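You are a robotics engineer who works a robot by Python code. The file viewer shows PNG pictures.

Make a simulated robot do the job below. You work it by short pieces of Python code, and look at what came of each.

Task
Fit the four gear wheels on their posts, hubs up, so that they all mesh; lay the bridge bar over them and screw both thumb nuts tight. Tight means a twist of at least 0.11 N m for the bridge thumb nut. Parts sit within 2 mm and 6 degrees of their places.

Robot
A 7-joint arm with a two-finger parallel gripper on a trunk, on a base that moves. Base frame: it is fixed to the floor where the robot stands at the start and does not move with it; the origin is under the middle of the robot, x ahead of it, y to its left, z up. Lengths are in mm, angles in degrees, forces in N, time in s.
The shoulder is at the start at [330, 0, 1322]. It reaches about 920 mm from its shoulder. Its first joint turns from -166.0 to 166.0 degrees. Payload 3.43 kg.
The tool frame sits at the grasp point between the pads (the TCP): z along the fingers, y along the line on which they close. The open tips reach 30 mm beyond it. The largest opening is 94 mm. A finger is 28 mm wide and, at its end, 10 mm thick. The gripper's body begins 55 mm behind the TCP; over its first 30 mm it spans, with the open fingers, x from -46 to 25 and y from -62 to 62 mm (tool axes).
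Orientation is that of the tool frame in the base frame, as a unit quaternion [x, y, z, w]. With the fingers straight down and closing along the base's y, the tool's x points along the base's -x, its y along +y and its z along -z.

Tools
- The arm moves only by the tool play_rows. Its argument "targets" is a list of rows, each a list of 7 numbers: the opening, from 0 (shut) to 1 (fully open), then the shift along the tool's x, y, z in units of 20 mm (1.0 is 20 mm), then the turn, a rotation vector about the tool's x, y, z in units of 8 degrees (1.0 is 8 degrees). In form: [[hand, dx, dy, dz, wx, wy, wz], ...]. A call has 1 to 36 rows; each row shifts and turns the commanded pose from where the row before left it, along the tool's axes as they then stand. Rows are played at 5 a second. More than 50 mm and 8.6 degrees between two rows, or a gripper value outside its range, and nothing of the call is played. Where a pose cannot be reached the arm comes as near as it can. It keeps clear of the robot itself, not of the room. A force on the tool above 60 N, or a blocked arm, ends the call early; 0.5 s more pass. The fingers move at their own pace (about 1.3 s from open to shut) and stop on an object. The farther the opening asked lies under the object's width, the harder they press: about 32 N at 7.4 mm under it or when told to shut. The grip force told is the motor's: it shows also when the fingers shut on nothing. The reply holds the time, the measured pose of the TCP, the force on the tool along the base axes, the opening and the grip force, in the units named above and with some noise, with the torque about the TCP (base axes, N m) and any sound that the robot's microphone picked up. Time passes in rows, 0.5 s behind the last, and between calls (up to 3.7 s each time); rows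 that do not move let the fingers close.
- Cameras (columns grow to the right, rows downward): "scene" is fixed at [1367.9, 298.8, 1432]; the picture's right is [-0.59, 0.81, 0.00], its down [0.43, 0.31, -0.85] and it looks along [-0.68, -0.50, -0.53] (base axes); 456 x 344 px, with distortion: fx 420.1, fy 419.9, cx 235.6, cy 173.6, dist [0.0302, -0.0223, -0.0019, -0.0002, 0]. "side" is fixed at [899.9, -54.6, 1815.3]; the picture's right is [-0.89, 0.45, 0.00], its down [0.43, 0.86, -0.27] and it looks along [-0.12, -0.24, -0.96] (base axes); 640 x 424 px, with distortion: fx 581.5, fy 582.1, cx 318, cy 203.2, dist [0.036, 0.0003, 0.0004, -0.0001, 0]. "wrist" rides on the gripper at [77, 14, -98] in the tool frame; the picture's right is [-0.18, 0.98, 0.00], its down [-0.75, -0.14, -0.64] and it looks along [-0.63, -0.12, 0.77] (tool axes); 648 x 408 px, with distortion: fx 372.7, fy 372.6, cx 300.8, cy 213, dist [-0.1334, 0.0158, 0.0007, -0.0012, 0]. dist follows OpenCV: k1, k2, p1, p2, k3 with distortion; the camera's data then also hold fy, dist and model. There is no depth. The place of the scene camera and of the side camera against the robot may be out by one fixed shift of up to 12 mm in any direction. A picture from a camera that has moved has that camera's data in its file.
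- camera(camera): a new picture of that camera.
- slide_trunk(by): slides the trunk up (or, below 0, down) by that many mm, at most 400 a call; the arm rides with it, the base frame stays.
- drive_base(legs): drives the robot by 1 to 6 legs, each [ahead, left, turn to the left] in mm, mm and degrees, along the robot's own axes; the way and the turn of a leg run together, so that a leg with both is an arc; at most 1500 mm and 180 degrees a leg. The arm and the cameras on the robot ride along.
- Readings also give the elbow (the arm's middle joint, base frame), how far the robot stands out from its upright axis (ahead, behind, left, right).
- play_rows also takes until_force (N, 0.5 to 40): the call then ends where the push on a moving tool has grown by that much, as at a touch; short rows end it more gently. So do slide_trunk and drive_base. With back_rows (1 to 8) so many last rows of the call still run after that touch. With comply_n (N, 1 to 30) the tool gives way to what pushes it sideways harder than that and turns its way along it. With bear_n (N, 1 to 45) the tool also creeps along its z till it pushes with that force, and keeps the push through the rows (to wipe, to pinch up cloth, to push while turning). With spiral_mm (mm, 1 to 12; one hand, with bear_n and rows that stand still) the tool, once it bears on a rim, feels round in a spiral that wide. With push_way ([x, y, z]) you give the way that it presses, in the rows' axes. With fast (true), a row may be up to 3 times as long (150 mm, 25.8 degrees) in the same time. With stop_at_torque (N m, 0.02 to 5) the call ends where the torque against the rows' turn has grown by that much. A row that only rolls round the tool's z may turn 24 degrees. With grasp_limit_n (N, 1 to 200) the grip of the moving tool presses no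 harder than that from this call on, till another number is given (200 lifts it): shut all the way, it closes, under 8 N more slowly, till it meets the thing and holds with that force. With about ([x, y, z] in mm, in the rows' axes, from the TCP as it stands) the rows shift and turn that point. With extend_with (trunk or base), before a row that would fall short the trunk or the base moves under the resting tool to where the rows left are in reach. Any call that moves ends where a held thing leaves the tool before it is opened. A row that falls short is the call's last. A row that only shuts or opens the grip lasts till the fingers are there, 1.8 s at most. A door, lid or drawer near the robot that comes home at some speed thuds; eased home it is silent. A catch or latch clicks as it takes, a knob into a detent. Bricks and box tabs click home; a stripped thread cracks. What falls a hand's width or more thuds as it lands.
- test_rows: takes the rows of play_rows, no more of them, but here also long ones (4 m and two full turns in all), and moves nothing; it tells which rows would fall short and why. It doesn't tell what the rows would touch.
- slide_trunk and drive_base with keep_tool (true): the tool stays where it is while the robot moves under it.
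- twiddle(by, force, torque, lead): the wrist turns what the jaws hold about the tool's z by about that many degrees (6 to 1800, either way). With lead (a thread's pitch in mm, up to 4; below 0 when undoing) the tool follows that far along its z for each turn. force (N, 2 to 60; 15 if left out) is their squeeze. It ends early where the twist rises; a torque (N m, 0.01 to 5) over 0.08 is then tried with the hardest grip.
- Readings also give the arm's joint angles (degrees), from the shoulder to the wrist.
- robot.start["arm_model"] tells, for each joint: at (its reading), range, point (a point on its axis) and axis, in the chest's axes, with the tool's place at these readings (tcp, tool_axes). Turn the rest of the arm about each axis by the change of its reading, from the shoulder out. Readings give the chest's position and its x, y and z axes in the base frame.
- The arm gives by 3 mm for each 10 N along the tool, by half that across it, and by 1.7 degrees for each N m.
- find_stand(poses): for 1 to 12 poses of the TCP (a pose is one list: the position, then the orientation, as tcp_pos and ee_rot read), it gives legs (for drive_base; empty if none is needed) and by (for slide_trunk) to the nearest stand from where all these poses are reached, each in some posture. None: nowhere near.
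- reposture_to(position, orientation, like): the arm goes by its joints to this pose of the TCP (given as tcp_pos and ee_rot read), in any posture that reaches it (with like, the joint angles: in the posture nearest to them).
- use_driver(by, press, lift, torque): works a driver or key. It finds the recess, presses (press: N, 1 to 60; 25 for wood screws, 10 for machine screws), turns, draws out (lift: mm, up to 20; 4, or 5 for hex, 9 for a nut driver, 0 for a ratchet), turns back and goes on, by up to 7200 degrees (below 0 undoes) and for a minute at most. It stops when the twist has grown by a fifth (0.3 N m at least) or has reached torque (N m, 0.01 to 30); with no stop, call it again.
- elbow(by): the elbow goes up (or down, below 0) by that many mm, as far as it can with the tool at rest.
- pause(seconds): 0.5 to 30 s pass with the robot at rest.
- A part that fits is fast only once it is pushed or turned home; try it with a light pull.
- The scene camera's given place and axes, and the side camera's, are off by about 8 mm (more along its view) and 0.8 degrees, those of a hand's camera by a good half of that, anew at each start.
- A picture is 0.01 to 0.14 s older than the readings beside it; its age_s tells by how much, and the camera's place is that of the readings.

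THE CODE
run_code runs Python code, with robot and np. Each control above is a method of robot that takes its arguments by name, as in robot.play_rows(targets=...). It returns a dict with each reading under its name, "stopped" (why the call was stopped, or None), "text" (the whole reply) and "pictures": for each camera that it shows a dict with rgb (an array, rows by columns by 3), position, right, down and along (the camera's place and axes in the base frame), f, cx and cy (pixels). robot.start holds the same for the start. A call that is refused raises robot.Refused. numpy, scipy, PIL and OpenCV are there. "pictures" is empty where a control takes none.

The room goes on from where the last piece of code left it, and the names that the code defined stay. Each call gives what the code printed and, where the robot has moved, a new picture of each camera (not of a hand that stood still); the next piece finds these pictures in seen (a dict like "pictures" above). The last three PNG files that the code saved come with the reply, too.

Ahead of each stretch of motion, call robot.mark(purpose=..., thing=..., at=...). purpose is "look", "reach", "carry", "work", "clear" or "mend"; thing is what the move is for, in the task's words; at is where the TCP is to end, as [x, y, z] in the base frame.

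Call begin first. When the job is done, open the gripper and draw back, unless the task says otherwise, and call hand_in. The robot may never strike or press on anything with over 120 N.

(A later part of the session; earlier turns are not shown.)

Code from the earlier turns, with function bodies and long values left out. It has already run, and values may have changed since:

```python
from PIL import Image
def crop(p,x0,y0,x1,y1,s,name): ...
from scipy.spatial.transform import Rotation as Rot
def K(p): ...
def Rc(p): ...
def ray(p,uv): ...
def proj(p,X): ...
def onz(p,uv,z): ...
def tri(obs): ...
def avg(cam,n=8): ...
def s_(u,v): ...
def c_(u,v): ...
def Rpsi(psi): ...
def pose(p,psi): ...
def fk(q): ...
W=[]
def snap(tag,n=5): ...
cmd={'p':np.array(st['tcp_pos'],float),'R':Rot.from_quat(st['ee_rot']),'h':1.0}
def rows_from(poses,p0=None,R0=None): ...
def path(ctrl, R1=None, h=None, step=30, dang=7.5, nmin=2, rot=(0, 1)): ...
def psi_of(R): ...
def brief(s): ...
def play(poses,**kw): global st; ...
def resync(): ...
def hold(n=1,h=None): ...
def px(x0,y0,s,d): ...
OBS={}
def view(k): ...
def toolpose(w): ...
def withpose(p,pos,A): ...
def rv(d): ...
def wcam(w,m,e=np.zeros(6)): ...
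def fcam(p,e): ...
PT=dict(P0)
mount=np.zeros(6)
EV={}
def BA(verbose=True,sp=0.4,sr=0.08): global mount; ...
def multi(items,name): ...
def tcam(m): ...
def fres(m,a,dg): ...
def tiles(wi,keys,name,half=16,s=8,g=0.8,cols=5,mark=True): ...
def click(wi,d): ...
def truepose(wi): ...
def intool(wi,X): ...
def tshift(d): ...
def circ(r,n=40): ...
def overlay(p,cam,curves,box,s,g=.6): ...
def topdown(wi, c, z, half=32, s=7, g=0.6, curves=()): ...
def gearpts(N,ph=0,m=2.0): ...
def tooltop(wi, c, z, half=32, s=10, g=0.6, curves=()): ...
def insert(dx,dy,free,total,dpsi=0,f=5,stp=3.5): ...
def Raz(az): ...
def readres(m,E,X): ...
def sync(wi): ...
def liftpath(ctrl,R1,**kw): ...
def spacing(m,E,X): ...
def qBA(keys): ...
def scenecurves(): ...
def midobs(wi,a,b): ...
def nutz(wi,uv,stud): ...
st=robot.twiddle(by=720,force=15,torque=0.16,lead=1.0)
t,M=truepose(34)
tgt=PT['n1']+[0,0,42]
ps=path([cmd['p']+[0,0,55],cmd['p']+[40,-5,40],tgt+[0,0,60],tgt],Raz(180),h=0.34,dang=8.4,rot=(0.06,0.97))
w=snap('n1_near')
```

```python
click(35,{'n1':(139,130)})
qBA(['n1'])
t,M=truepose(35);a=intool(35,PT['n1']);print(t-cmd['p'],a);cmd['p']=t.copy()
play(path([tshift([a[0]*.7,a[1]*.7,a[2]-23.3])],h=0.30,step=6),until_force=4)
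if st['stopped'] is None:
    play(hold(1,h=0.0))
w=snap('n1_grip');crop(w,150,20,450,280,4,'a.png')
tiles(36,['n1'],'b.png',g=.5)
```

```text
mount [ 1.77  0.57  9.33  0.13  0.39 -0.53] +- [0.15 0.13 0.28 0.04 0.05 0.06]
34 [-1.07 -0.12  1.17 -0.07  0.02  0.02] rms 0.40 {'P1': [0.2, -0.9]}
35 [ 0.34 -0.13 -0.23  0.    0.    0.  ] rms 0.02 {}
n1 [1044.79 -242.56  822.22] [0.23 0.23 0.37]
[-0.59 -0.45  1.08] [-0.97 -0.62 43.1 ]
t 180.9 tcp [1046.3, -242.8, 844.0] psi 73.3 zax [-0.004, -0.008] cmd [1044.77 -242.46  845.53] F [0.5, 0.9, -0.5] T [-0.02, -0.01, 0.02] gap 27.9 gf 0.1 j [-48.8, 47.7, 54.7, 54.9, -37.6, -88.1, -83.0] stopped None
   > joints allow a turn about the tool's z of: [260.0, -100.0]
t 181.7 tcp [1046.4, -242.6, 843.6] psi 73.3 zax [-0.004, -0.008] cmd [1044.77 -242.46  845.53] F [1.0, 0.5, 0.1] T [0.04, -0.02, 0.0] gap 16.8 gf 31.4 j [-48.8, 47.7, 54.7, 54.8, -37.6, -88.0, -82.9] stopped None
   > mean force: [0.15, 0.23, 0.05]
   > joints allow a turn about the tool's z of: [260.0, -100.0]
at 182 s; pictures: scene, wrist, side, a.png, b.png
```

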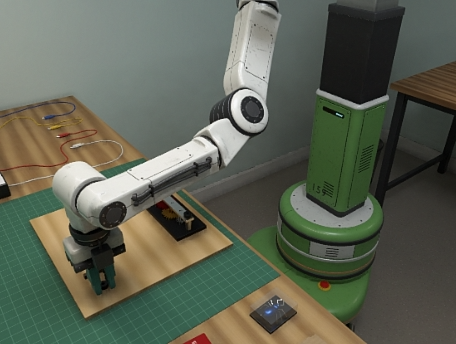

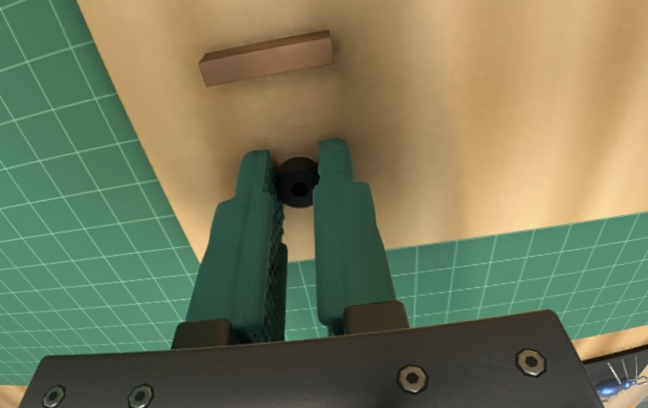

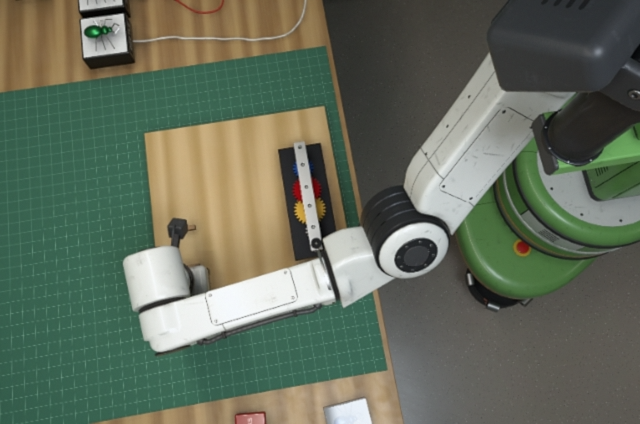

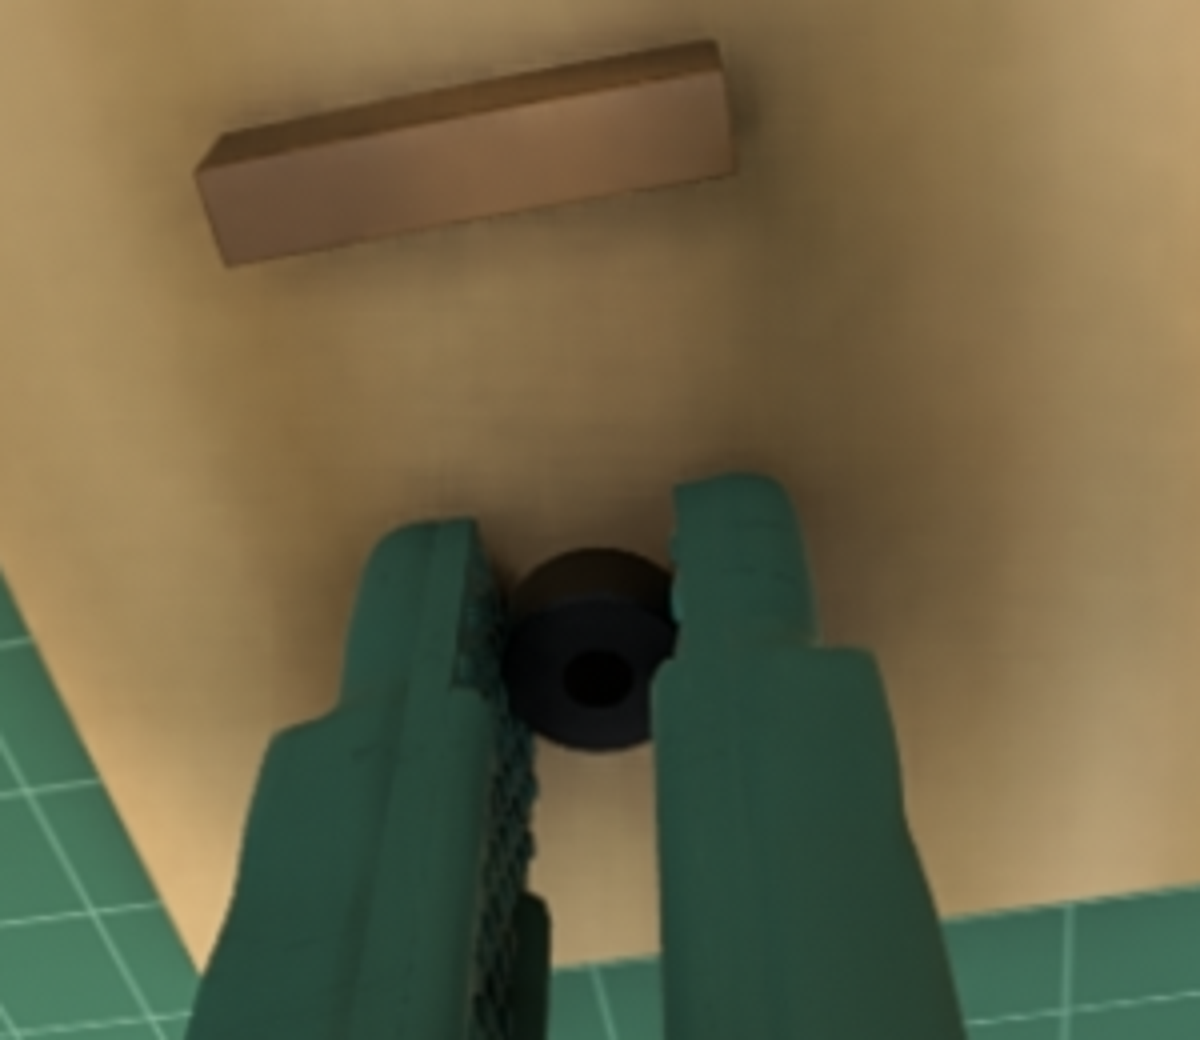

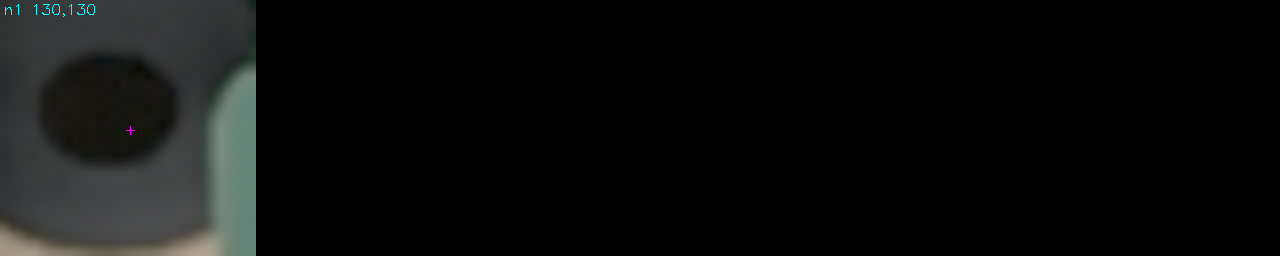

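```python
click(36,{'n1':(108,110)});uvn=OBS[36].pop('n1')
OBS[35].update(px(0,0,2,{'k1':(420,95),'k2':(646,52),'k3':(652,95),'k4':(432,135)}))
OBS[36].update(px(150,20,4,{'k1':(195,173),'k2':(722,68),'k3':(736,174),'k4':(226,267)}))
OBS[2].update(px(0,0,2,{'k3':(826,303),'k4':(1007,281),'k1':(1005,311),'k2':(829,333)}))
for k in('k1','k2','k3','k4'):PT[k]=tri([(wcam(W[i],mount,EV[i]),OBS[i][k]) for i in(2,35)])[0]
qBA(['n1','k1','k3','sA'])
a=intool(36,PT['n1']);hn=onz(tcam(mount),uvn,a[2]);print(a,hn,truepose(36)[0]-cmd['p'])
R1=Raz(180)
tgt=PT['sA']-R1.apply([hn[0],hn[1],0]);tgt[2]=PT['sA'][2]+hn[2]+11+21
robot.mark(purpose='carry',thing='second thumb nut',at=[tgt[0],tgt[1],894])
ps=liftpath([cmd['p']+[0,0,95],tgt+[55,25,25],tgt],R1,step=30);print(np.array([p[0] for p in ps]))
r=robot.test_rows(targets=rows_from(ps))['text'];print(r)
if r.startswith('every'):
    play(ps)
    w=snap('n1_over');crop(w,0,0,648,408,2,'a.png')
    tiles(37,['sA','P1','P2','P3','p1','p2','p4','p3','b3','b4'],'b.png',g=.7)
```

```text
mount [ 1.75  0.6   9.33  0.13  0.4  -0.52] +- [0.14 0.13 0.28 0.04 0.05 0.05]
35 [ 0.29 -0.28 -0.21  0.01 -0.01  0.07] rms 0.25 {}
36 [ 0.45  0.69  0.81 -0.02  0.02 -0.05] rms 0.30 {}
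n1 [1044.82 -242.62  822.13] [0.22 0.21 0.36]
k1 [1052.14 -297.23  821.08] [0.27 0.25 0.48]
k3 [1016.13 -278.42  820.12] [0.21 0.23 0.47]
sA [ 769.06 -389.57  862.87] [0.18 0.19 0.31]
[-0.03  0.82 21.26] [-0.21 -0.28 21.26] [ 0.92 -0.28 -2.14]
[[1044.77 -242.46  847.53]
 [1044.77 -242.46  852.53]
 [1043.54 -243.14  863.56]
 [1034.15 -248.32  882.89]
 [1014.88 -258.93  899.83]
 [ 992.52 -271.2   911.04]
 [ 969.01 -284.05  918.72]
 [ 944.97 -297.15  924.01]
 [ 920.65 -310.35  927.52]
 [ 896.18 -323.56  929.57]
 [ 871.62 -336.74  930.32]
 [ 847.   -349.84  929.83]
 [ 822.37 -362.8   927.99]
 [ 797.79 -375.48  924.46]
 [ 778.29 -385.19  919.72]
 [ 768.74 -389.69  916.13]]
every row is in reach
t 185.4 tcp [768.9, -388.6, 917.6] psi 73.4 zax [-0.004, -0.005] cmd [ 768.74 -389.69  916.13] F [-0.8, -0.2, 0.2] T [0.01, 0.04, -0.03] gap 16.8 gf 31.5 j [-69.0, 50.3, 99.9, 119.1, -51.0, -101.1, -139.5] stopped None
   > joints allow a turn about the tool's z of: [200.0, -50.0]
at 185 s; pictures: scene, wrist, side, a.png, b.png
```

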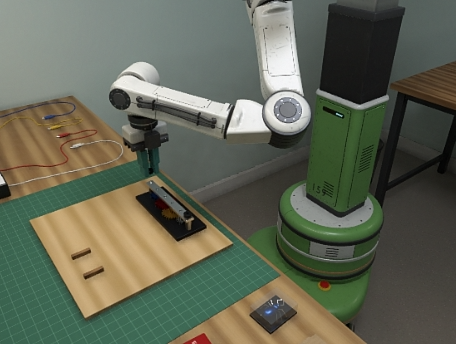

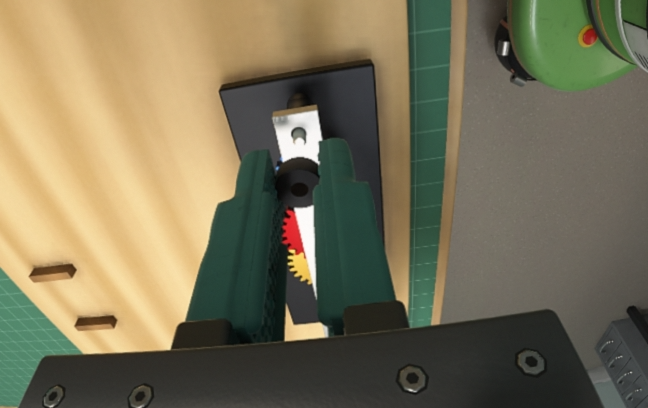

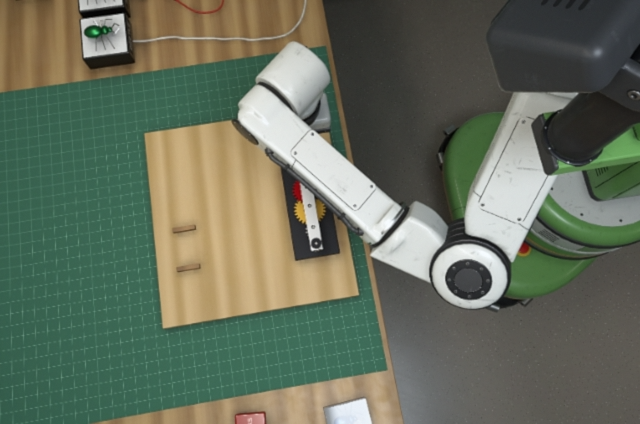

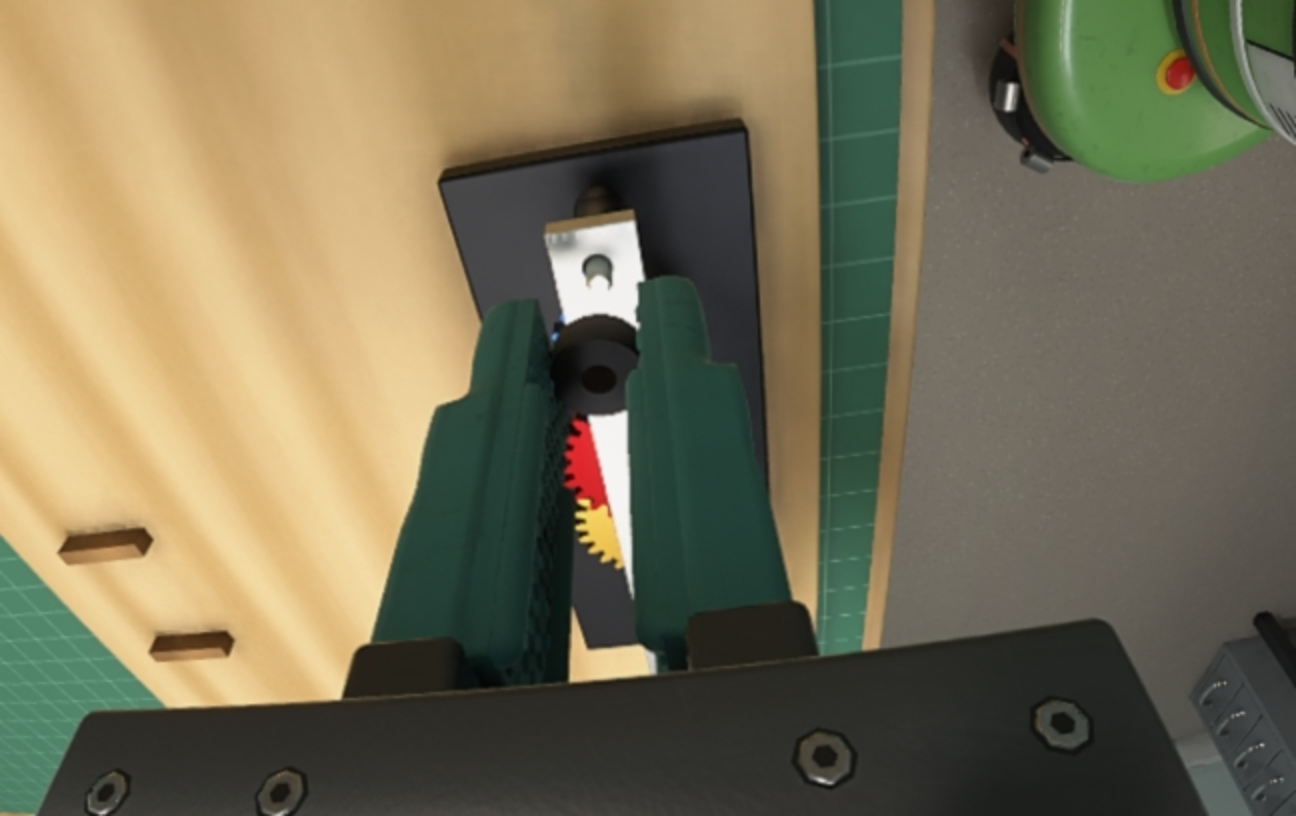

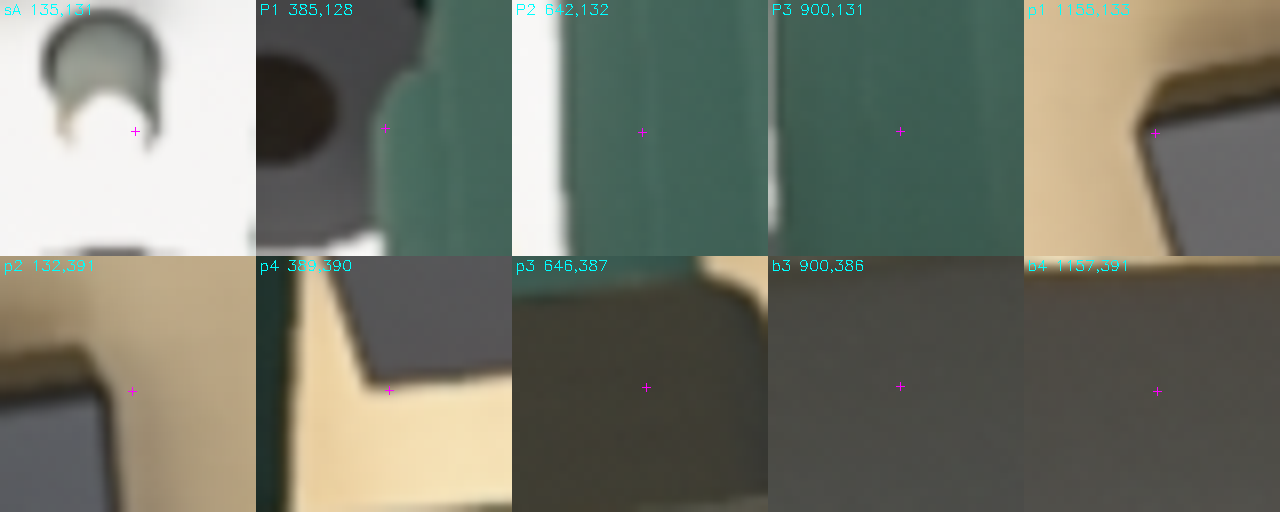

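```python
click(37,{'sA':(108,125),'p1':(1136,126),'p2':(107,388),'p4':(369,388)})
qBA(['sA'])
t,M=truepose(37);a=intool(37,PT['sA']);print(t-cmd['p'],a,hn);d=a-hn
if np.hypot(*d[:2])<2.5:
    insert(d[0]*.85,d[1]*.85,15,d[2]-11+4,f=3,stp=1.8)
    w=snap('n1_touch');crop(w,150,20,450,280,4,'a.png')
    tiles(38,['P1','P2','p1','p2','p4'],'b.png',g=.7)
```

```text
mount [ 1.73  0.59  9.34  0.13  0.4  -0.54] +- [0.14 0.13 0.28 0.04 0.05 0.05]
36 [ 0.48  0.69  0.81 -0.02  0.02 -0.05] rms 0.30 {}
37 [-1.14  0.64  0.36  0.    0.03  0.14] rms 0.14 {}
sA [ 769.09 -389.65  862.82] [0.17 0.18 0.3 ]
[0.8  1.53 1.58] [ 1.21 -0.21 54.9 ] [-0.21 -0.28 21.26]
t 187.9 tcp [768.9, -391.4, 892.6] psi 73.3 zax [-0.003, -0.01] cmd [ 768.33 -390.84  889.5 ] F [0.0, 0.1, 1.3] T [-0.03, -0.02, -0.02] gap 16.8 gf 32.3 j [-70.2, 48.9, 102.7, 116.8, -48.4, -98.3, -138.0] stopped stopped in row 9: the force on the tool changed by as much as was asked; the commanded pose now lies on the row's line, as far along as the tool got
   > joints allow a turn about the tool's z of: [350.0, -50.0]
   > stopped in row 9: the force on the tool changed by as much as was asked; the commanded pose now lies on the row's line, as far along as the tool got
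at 188 s; pictures: scene, wrist, side, a.png, b.png
```

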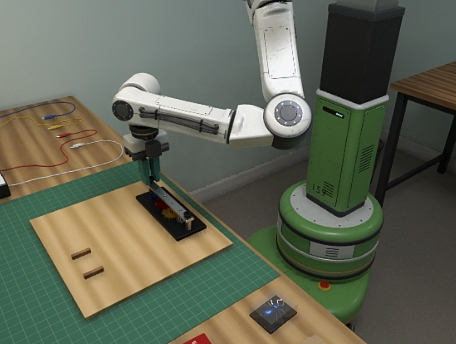

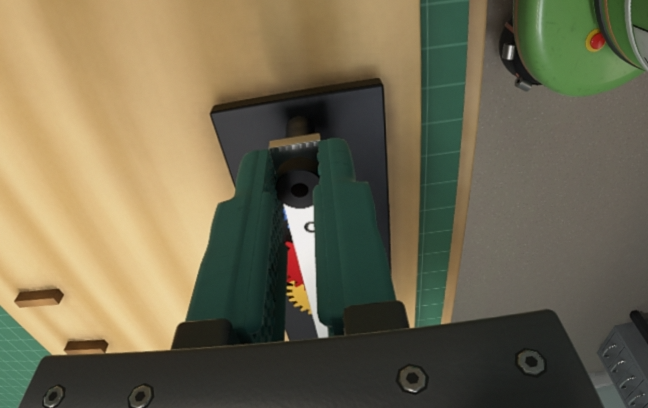

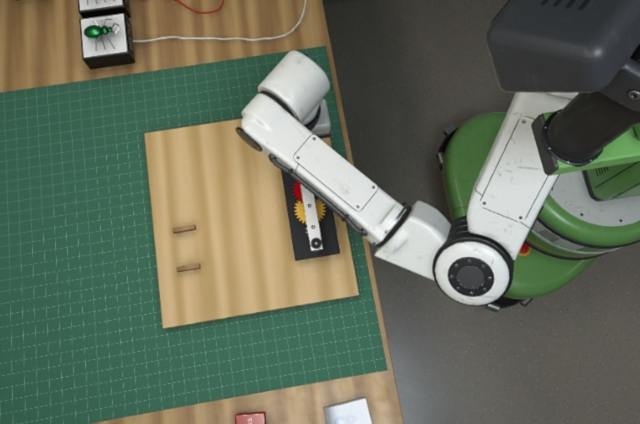

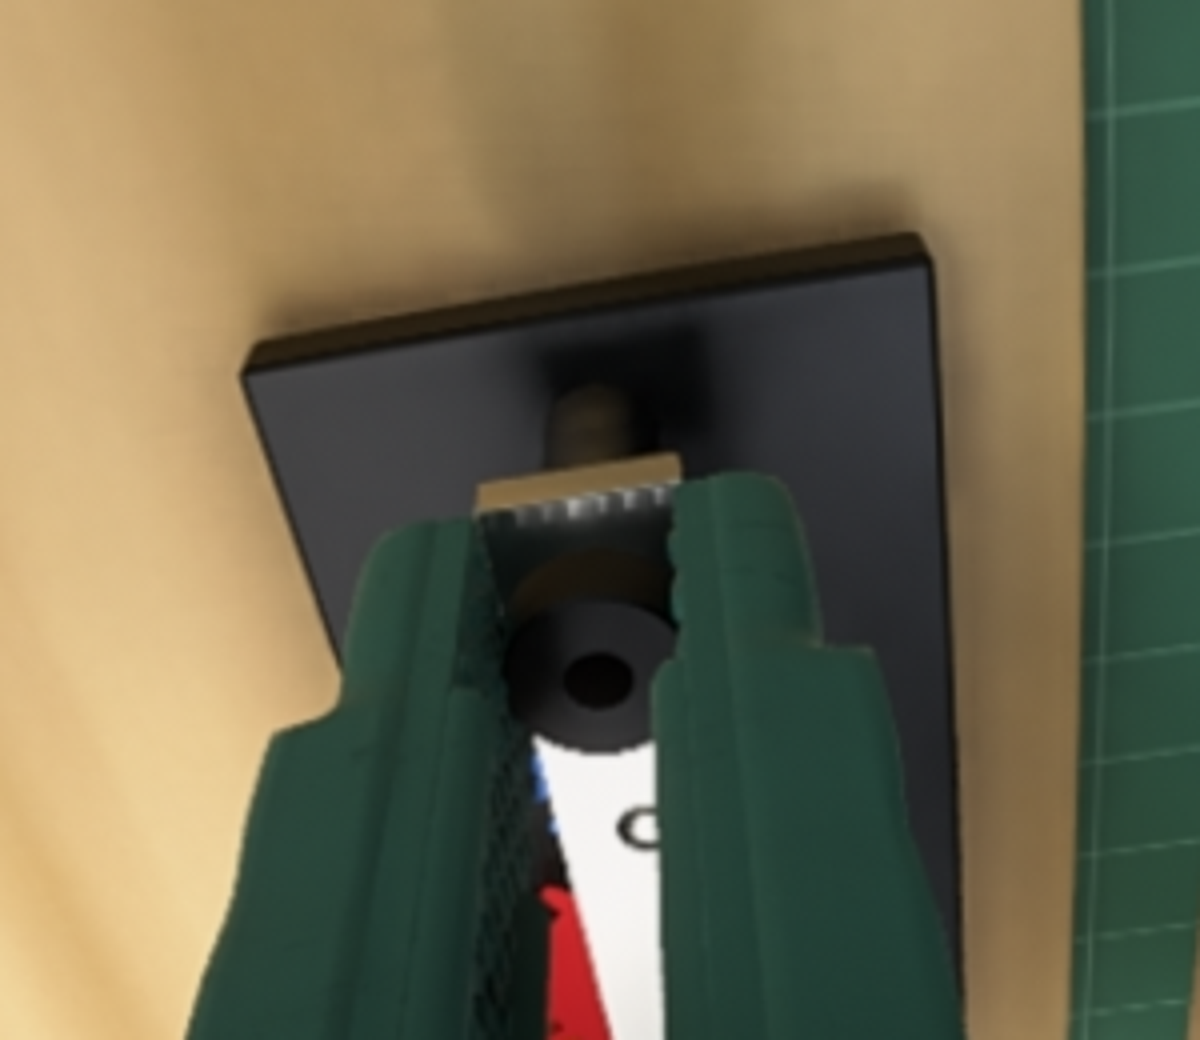

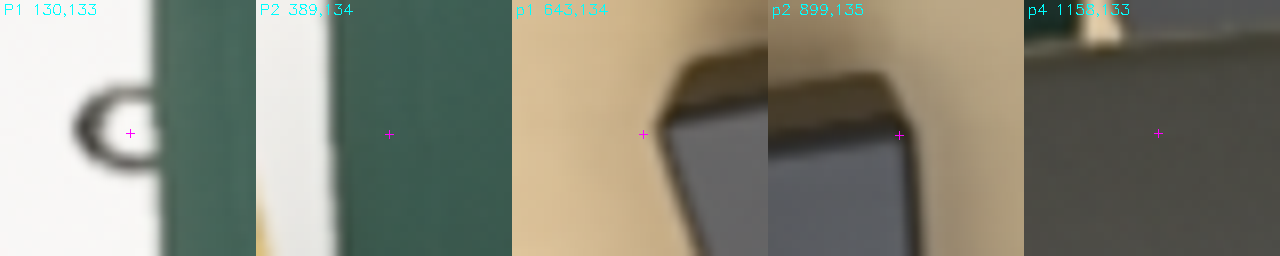

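```python
click(38,{'P1':(137,128),'p1':(660,123),'p2':(912,128)})
qBA(['sA'])
t,M=truepose(38);a=intool(38,PT['sA']);e=a-hn-[0,0,11];print(t,a,hn,e,M[:,2])
if np.hypot(*e[:2])<0.8 and e[2]<-1.3:
    robot.mark(purpose='work',thing='second thumb nut',at=[769,-389.6,889.5])
    st=robot.play_rows(targets=[[0,0,0,0,0,0,15/8]]*12,about=[float(a[0]+hn[0])/2,-0.15,0],bear_n=3,stop_at_torque=0.12);brief(st)
    w=snap('n1_turn');crop(w,0,0,648,408,2,'a.png')
    tiles(39,['P1','P2','p1','p2','b1','b2'],'b.png',g=.7)
```

```text
mount [ 1.71  0.61  9.36  0.14  0.4  -0.54] +- [0.14 0.13 0.28 0.04 0.05 0.05]
37 [-1.24  0.52  0.38 -0.    0.04  0.14] rms 0.12 {}
38 [ 0.54 -0.21  0.43 -0.01 -0.09  0.08] rms 0.26 {}
sA [ 769.04 -389.71  862.76] [0.16 0.17 0.3 ]
[ 768.85 -389.47  892.6 ] [-0.08 -0.26 29.84] [-0.21 -0.28 21.26] [ 0.13  0.02 -2.42] [-0.   -0.01 -1.  ]
t 191.0 tcp [768.4, -389.8, 892.0] psi -106.8 zax [-0.006, -0.005] cmd [ 768.33 -390.84  889.5 ] F [-2.3, -1.4, -0.1] T [-0.05, -0.06, 0.0] gap 16.8 gf 32.4 j [-51.8, 80.2, 121.3, 114.4, -66.9, -66.4, 20.3] stopped None
   > joints allow a turn about the tool's z of: [170.0, -230.0]
at 191 s; pictures: scene, wrist, side, a.png, b.png
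```

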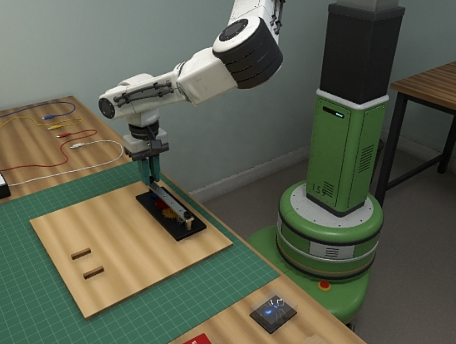

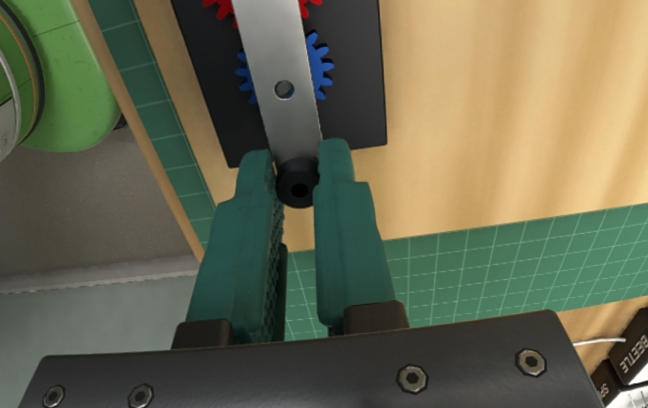

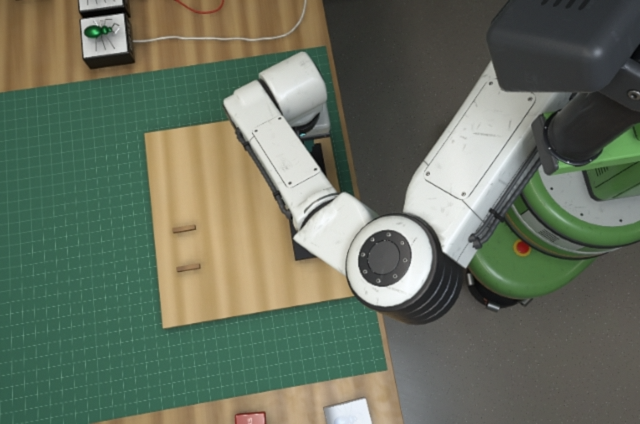

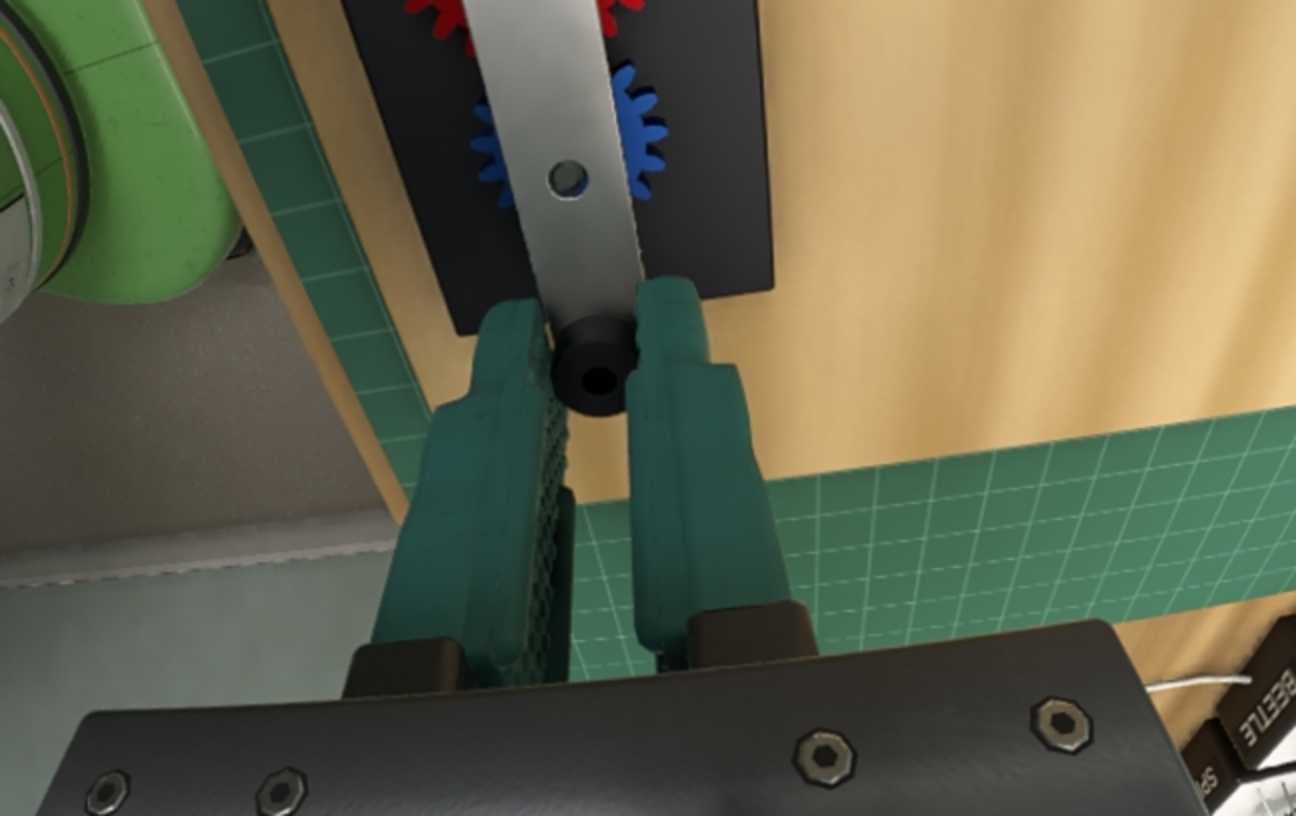

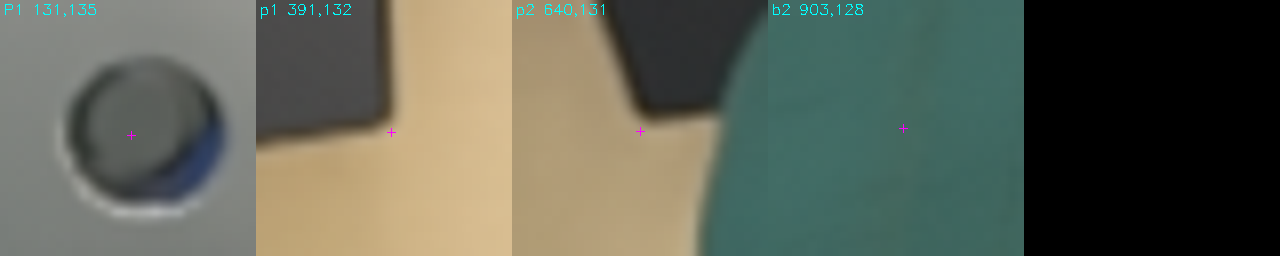

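```python
h=0.265
st=robot.play_rows(targets=[[h,0,0,0,0,0,0],[h,-0.2/20,-0.15/20,-2.8/20,0,0,-1]]+[[h,0,0,0,0,0,-20/8]]*7);brief(st)
w=snap('n1_back');crop(w,150,20,450,280,4,'c.png')
st=robot.twiddle(by=1800,force=15,torque=0.16,lead=1.0);brief(st)
w=snap('n1_tw');crop(w,0,0,648,408,2,'a.png')
tiles(41,['P1','P2','p1','p2','b1','b2','p3','p4','b3','b4'],'b.png',g=.7)
```

```text
t 193.7 tcp [769.4, -390.2, 893.5] psi 41.7 zax [-0.007, -0.003] cmd [ 768.33 -390.84  889.5 ] F [0.5, 0.2, -0.1] T [0.0, 0.03, 0.02] gap 24.7 gf 0.0 j [-68.1, 52.3, 104.0, 116.3, -50.9, -95.8, -109.0] stopped None
   > joints allow a turn about the tool's z of: [310.0, -90.0]
t 252.1 tcp [768.9, -391.0, 889.9] psi -249.4 zax [-0.005, 0.003] cmd [ 768.33 -390.84  889.5 ] F [0.3, 0.3, 0.7] T [-0.01, -0.02, -0.05] gap 28.1 gf 0.1 j [-48.7, 83.4, 124.3, 114.0, -68.2, -62.6, 160.2] stopped None
   > mean force: [-0.32, 0.07, -1.14]
   > fingers rolled: 1551.0
   > strokes: 9
at 252 s; pictures: scene, wrist, side, c.png, a.png, b.png
```

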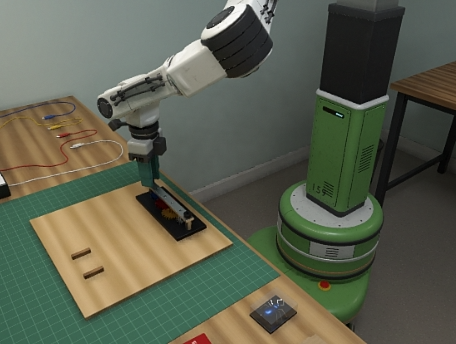

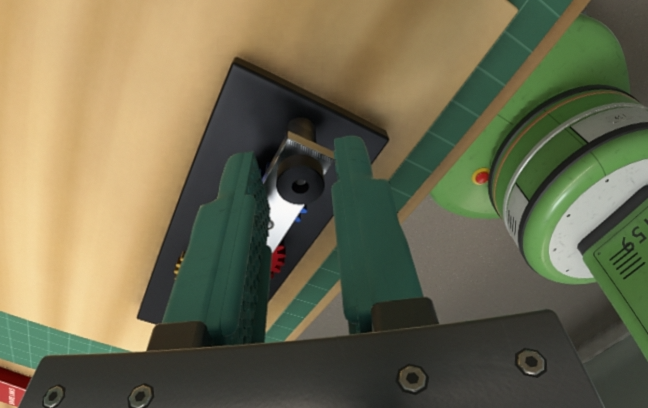

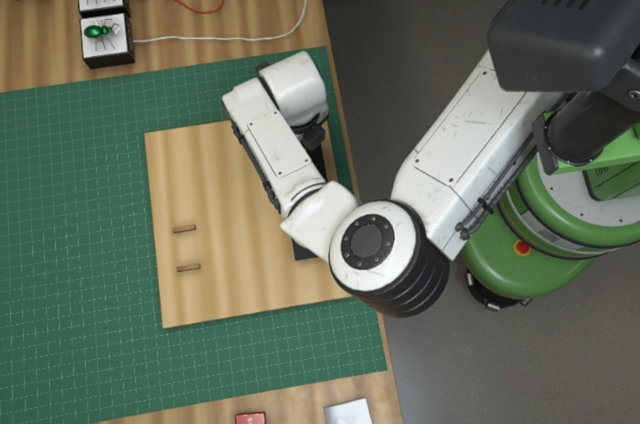

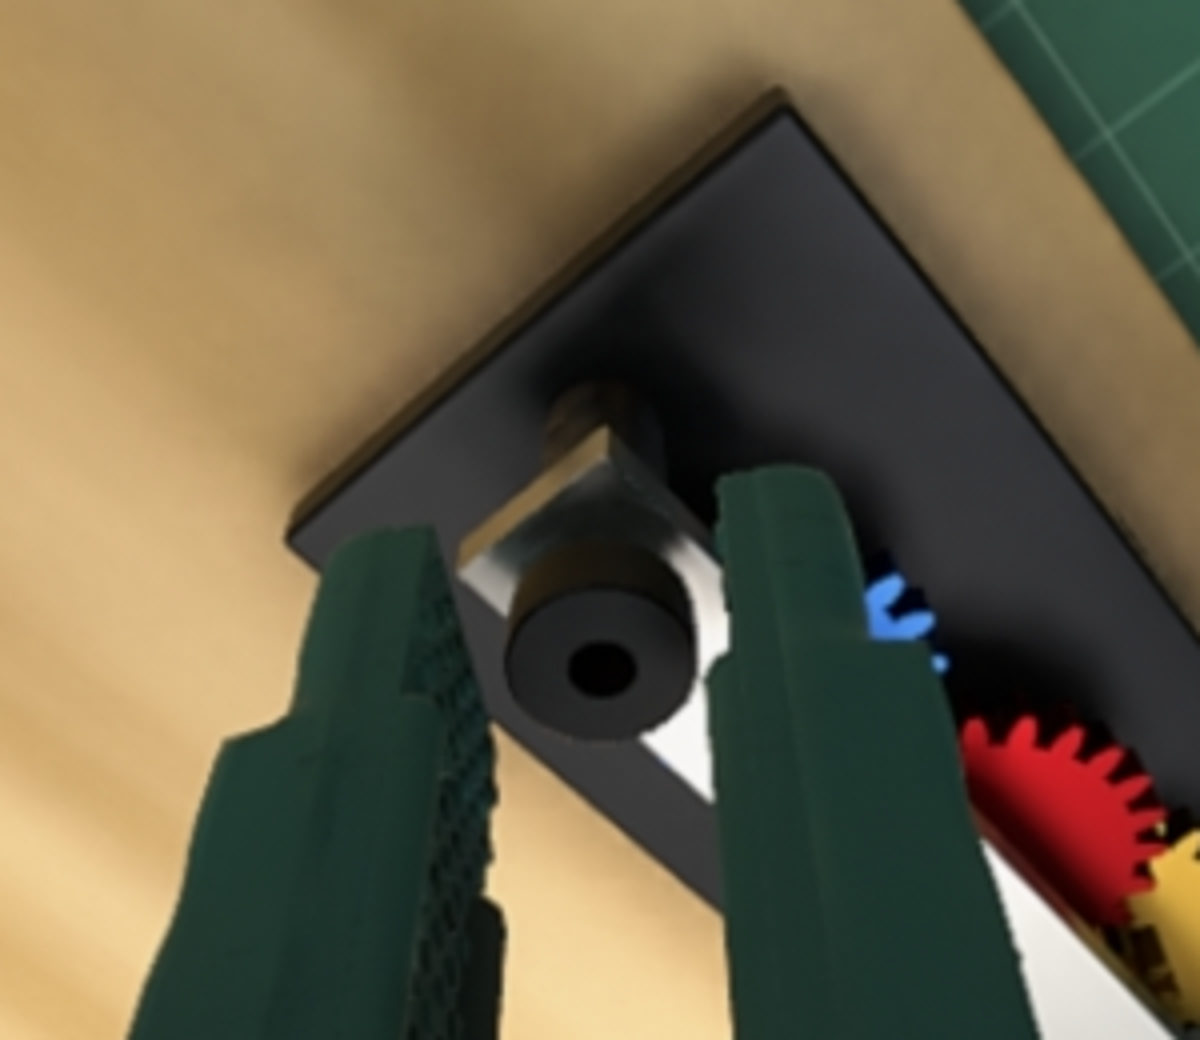

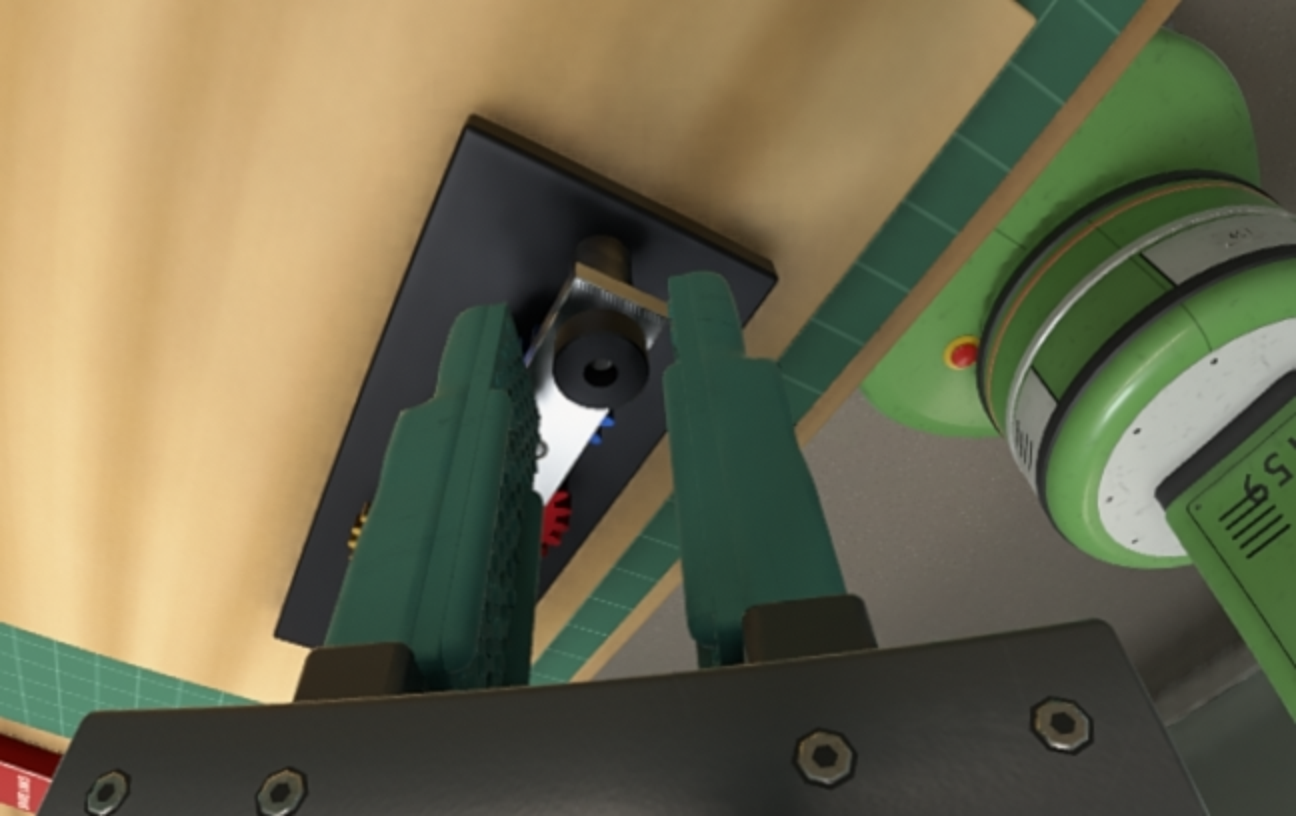

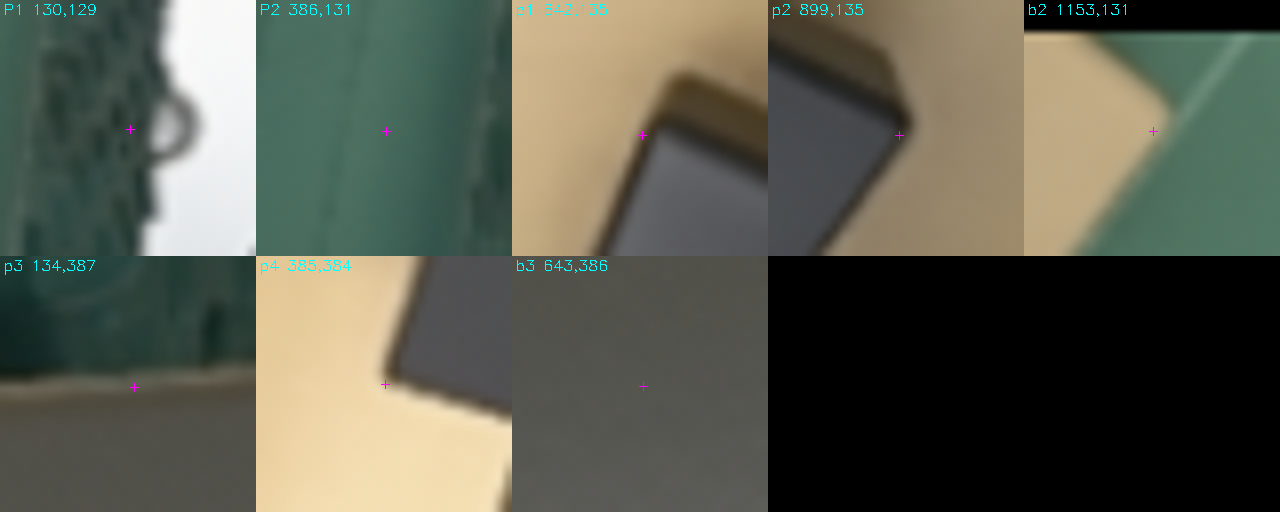

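```python
st=robot.twiddle(by=720,force=15,torque=0.16,lead=1.0);brief(st)
w=snap('n1_tw2');crop(w,0,0,648,408,2,'a.png')
tiles(42,['P1','P2','p1','p2','b1','b2','p3','p4','b3','b4'],'b.png',g=.7)
```

```text
t 281.5 tcp [769.2, -390.2, 888.3] psi -65.6 zax [-0.005, 0.01] cmd [ 768.33 -390.84  889.5 ] F [-1.1, -1.4, -0.5] T [-0.02, 0.0, 0.03] gap 27.9 gf 0.0 j [-69.0, 49.4, 103.2, 116.0, -48.1, -98.1, 0.2] stopped the twist at the wrist rose to the torque asked for
   > mean force: [-0.31, 0.0, 0.34]
   > fingers rolled: 232.0
   > strokes: 5
   > stopped: the twist at the wrist rose to the torque asked for
at 282 s; pictures: scene, wrist, side, a.png, b.png
```

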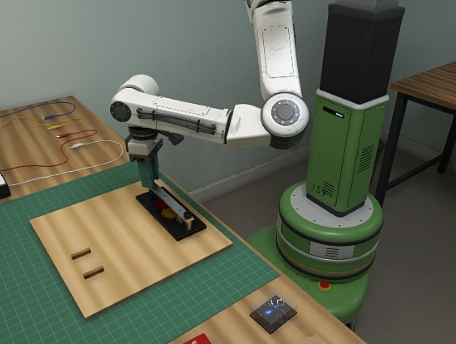

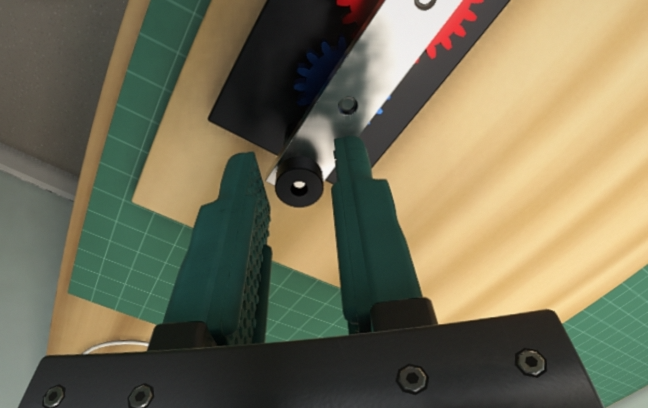

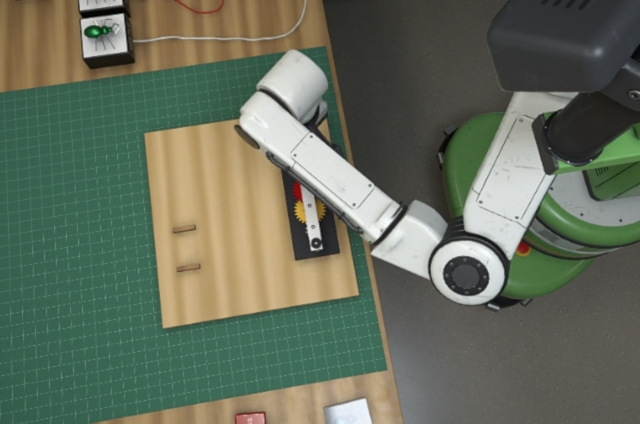

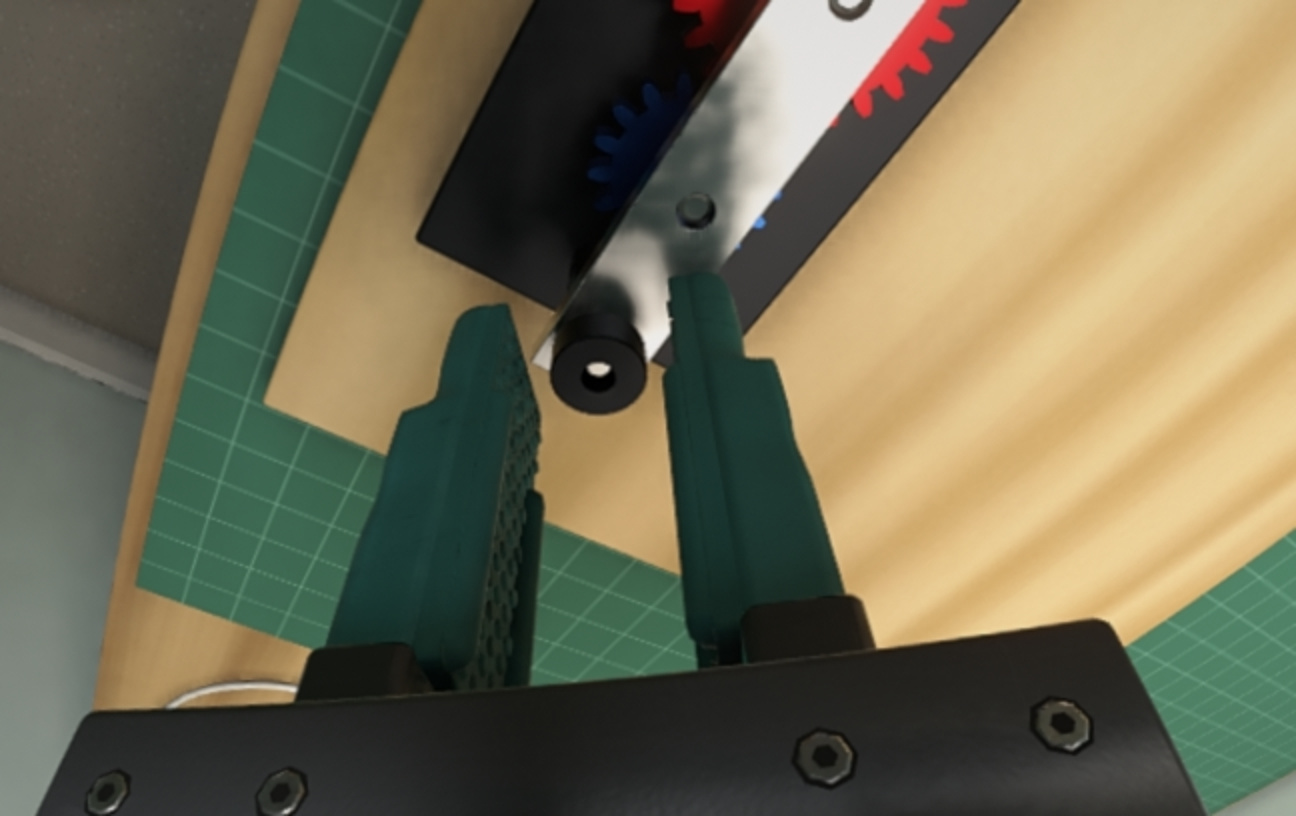

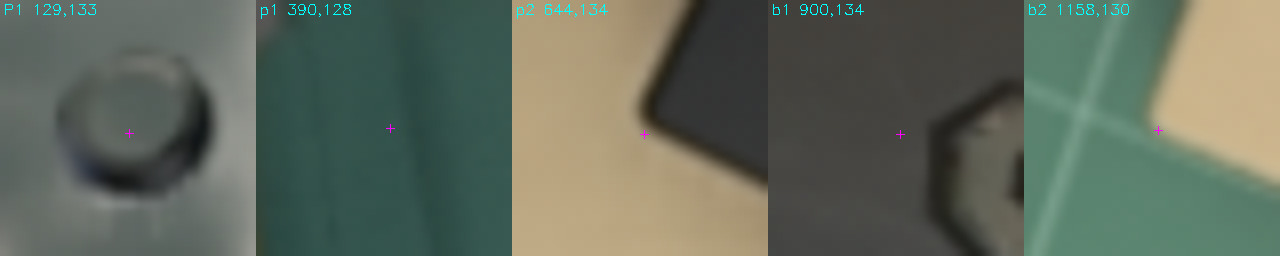

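```python
click(42,{'P1':(134,113),'p2':(640,119),'b2':(1147,122)})
qBA(['sA']);print('nut top',nutz(42,px(0,0,2,{'a':(599,377)})['a'],'sA'))
t,M=truepose(42);cmd['p']=t.copy();cmd['R']=Rpsi(psi_of(Rot.from_matrix(M)));cmd['h']=0.3
tgt=np.array([735,-250,1010.])
robot.mark(purpose='clear',thing='second thumb nut',at=list(tgt))
ps=path([cmd['p']+[0,0,85],tgt],h=1.0)
r=robot.test_rows(targets=rows_from(ps))['text'];print(r)
if r.startswith('every'):
    play(ps)
    w=snap('final');crop(w,0,0,648,408,2,'a.png')
    sc1=avg('scene',10);multi([(sc1,(125,165,215,250),13,.6)],'b.png')
    c=wcam(w,mount);Image.fromarray(overlay(w,c,[],(180,0,500,220),4,g=.6)).save('c.png')
```

```text
mount [ 1.71  0.61  9.38  0.14  0.4  -0.53] +- [0.14 0.13 0.28 0.04 0.05 0.05]
38 [ 0.51 -0.21  0.45 -0.01 -0.09  0.08] rms 0.26 {}
42 [ 0.15 -1.03 -0.38  0.01 -0.05  0.04] rms 0.08 {}
sA [ 769.02 -389.68  862.76] [0.16 0.17 0.3 ]
nut top (array([866.63]), array([-0.33, -0.01]))
every row is in reach
t 283.7 tcp [735.7, -252.2, 1011.8] psi -65.7 zax [-0.0, 0.007] cmd [ 735. -250. 1010.] F [0.1, 0.4, -0.2] T [-0.01, 0.0, -0.02] gap 94.2 gf 0.1 j [-89.5, 72.8, 101.5, 134.2, -69.6, -94.4, 3.6] stopped None
   > joints allow a turn about the tool's z of: [70.0, -180.0]
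at 284 s; pictures: scene, wrist, side, a.png, b.png, c.png
```

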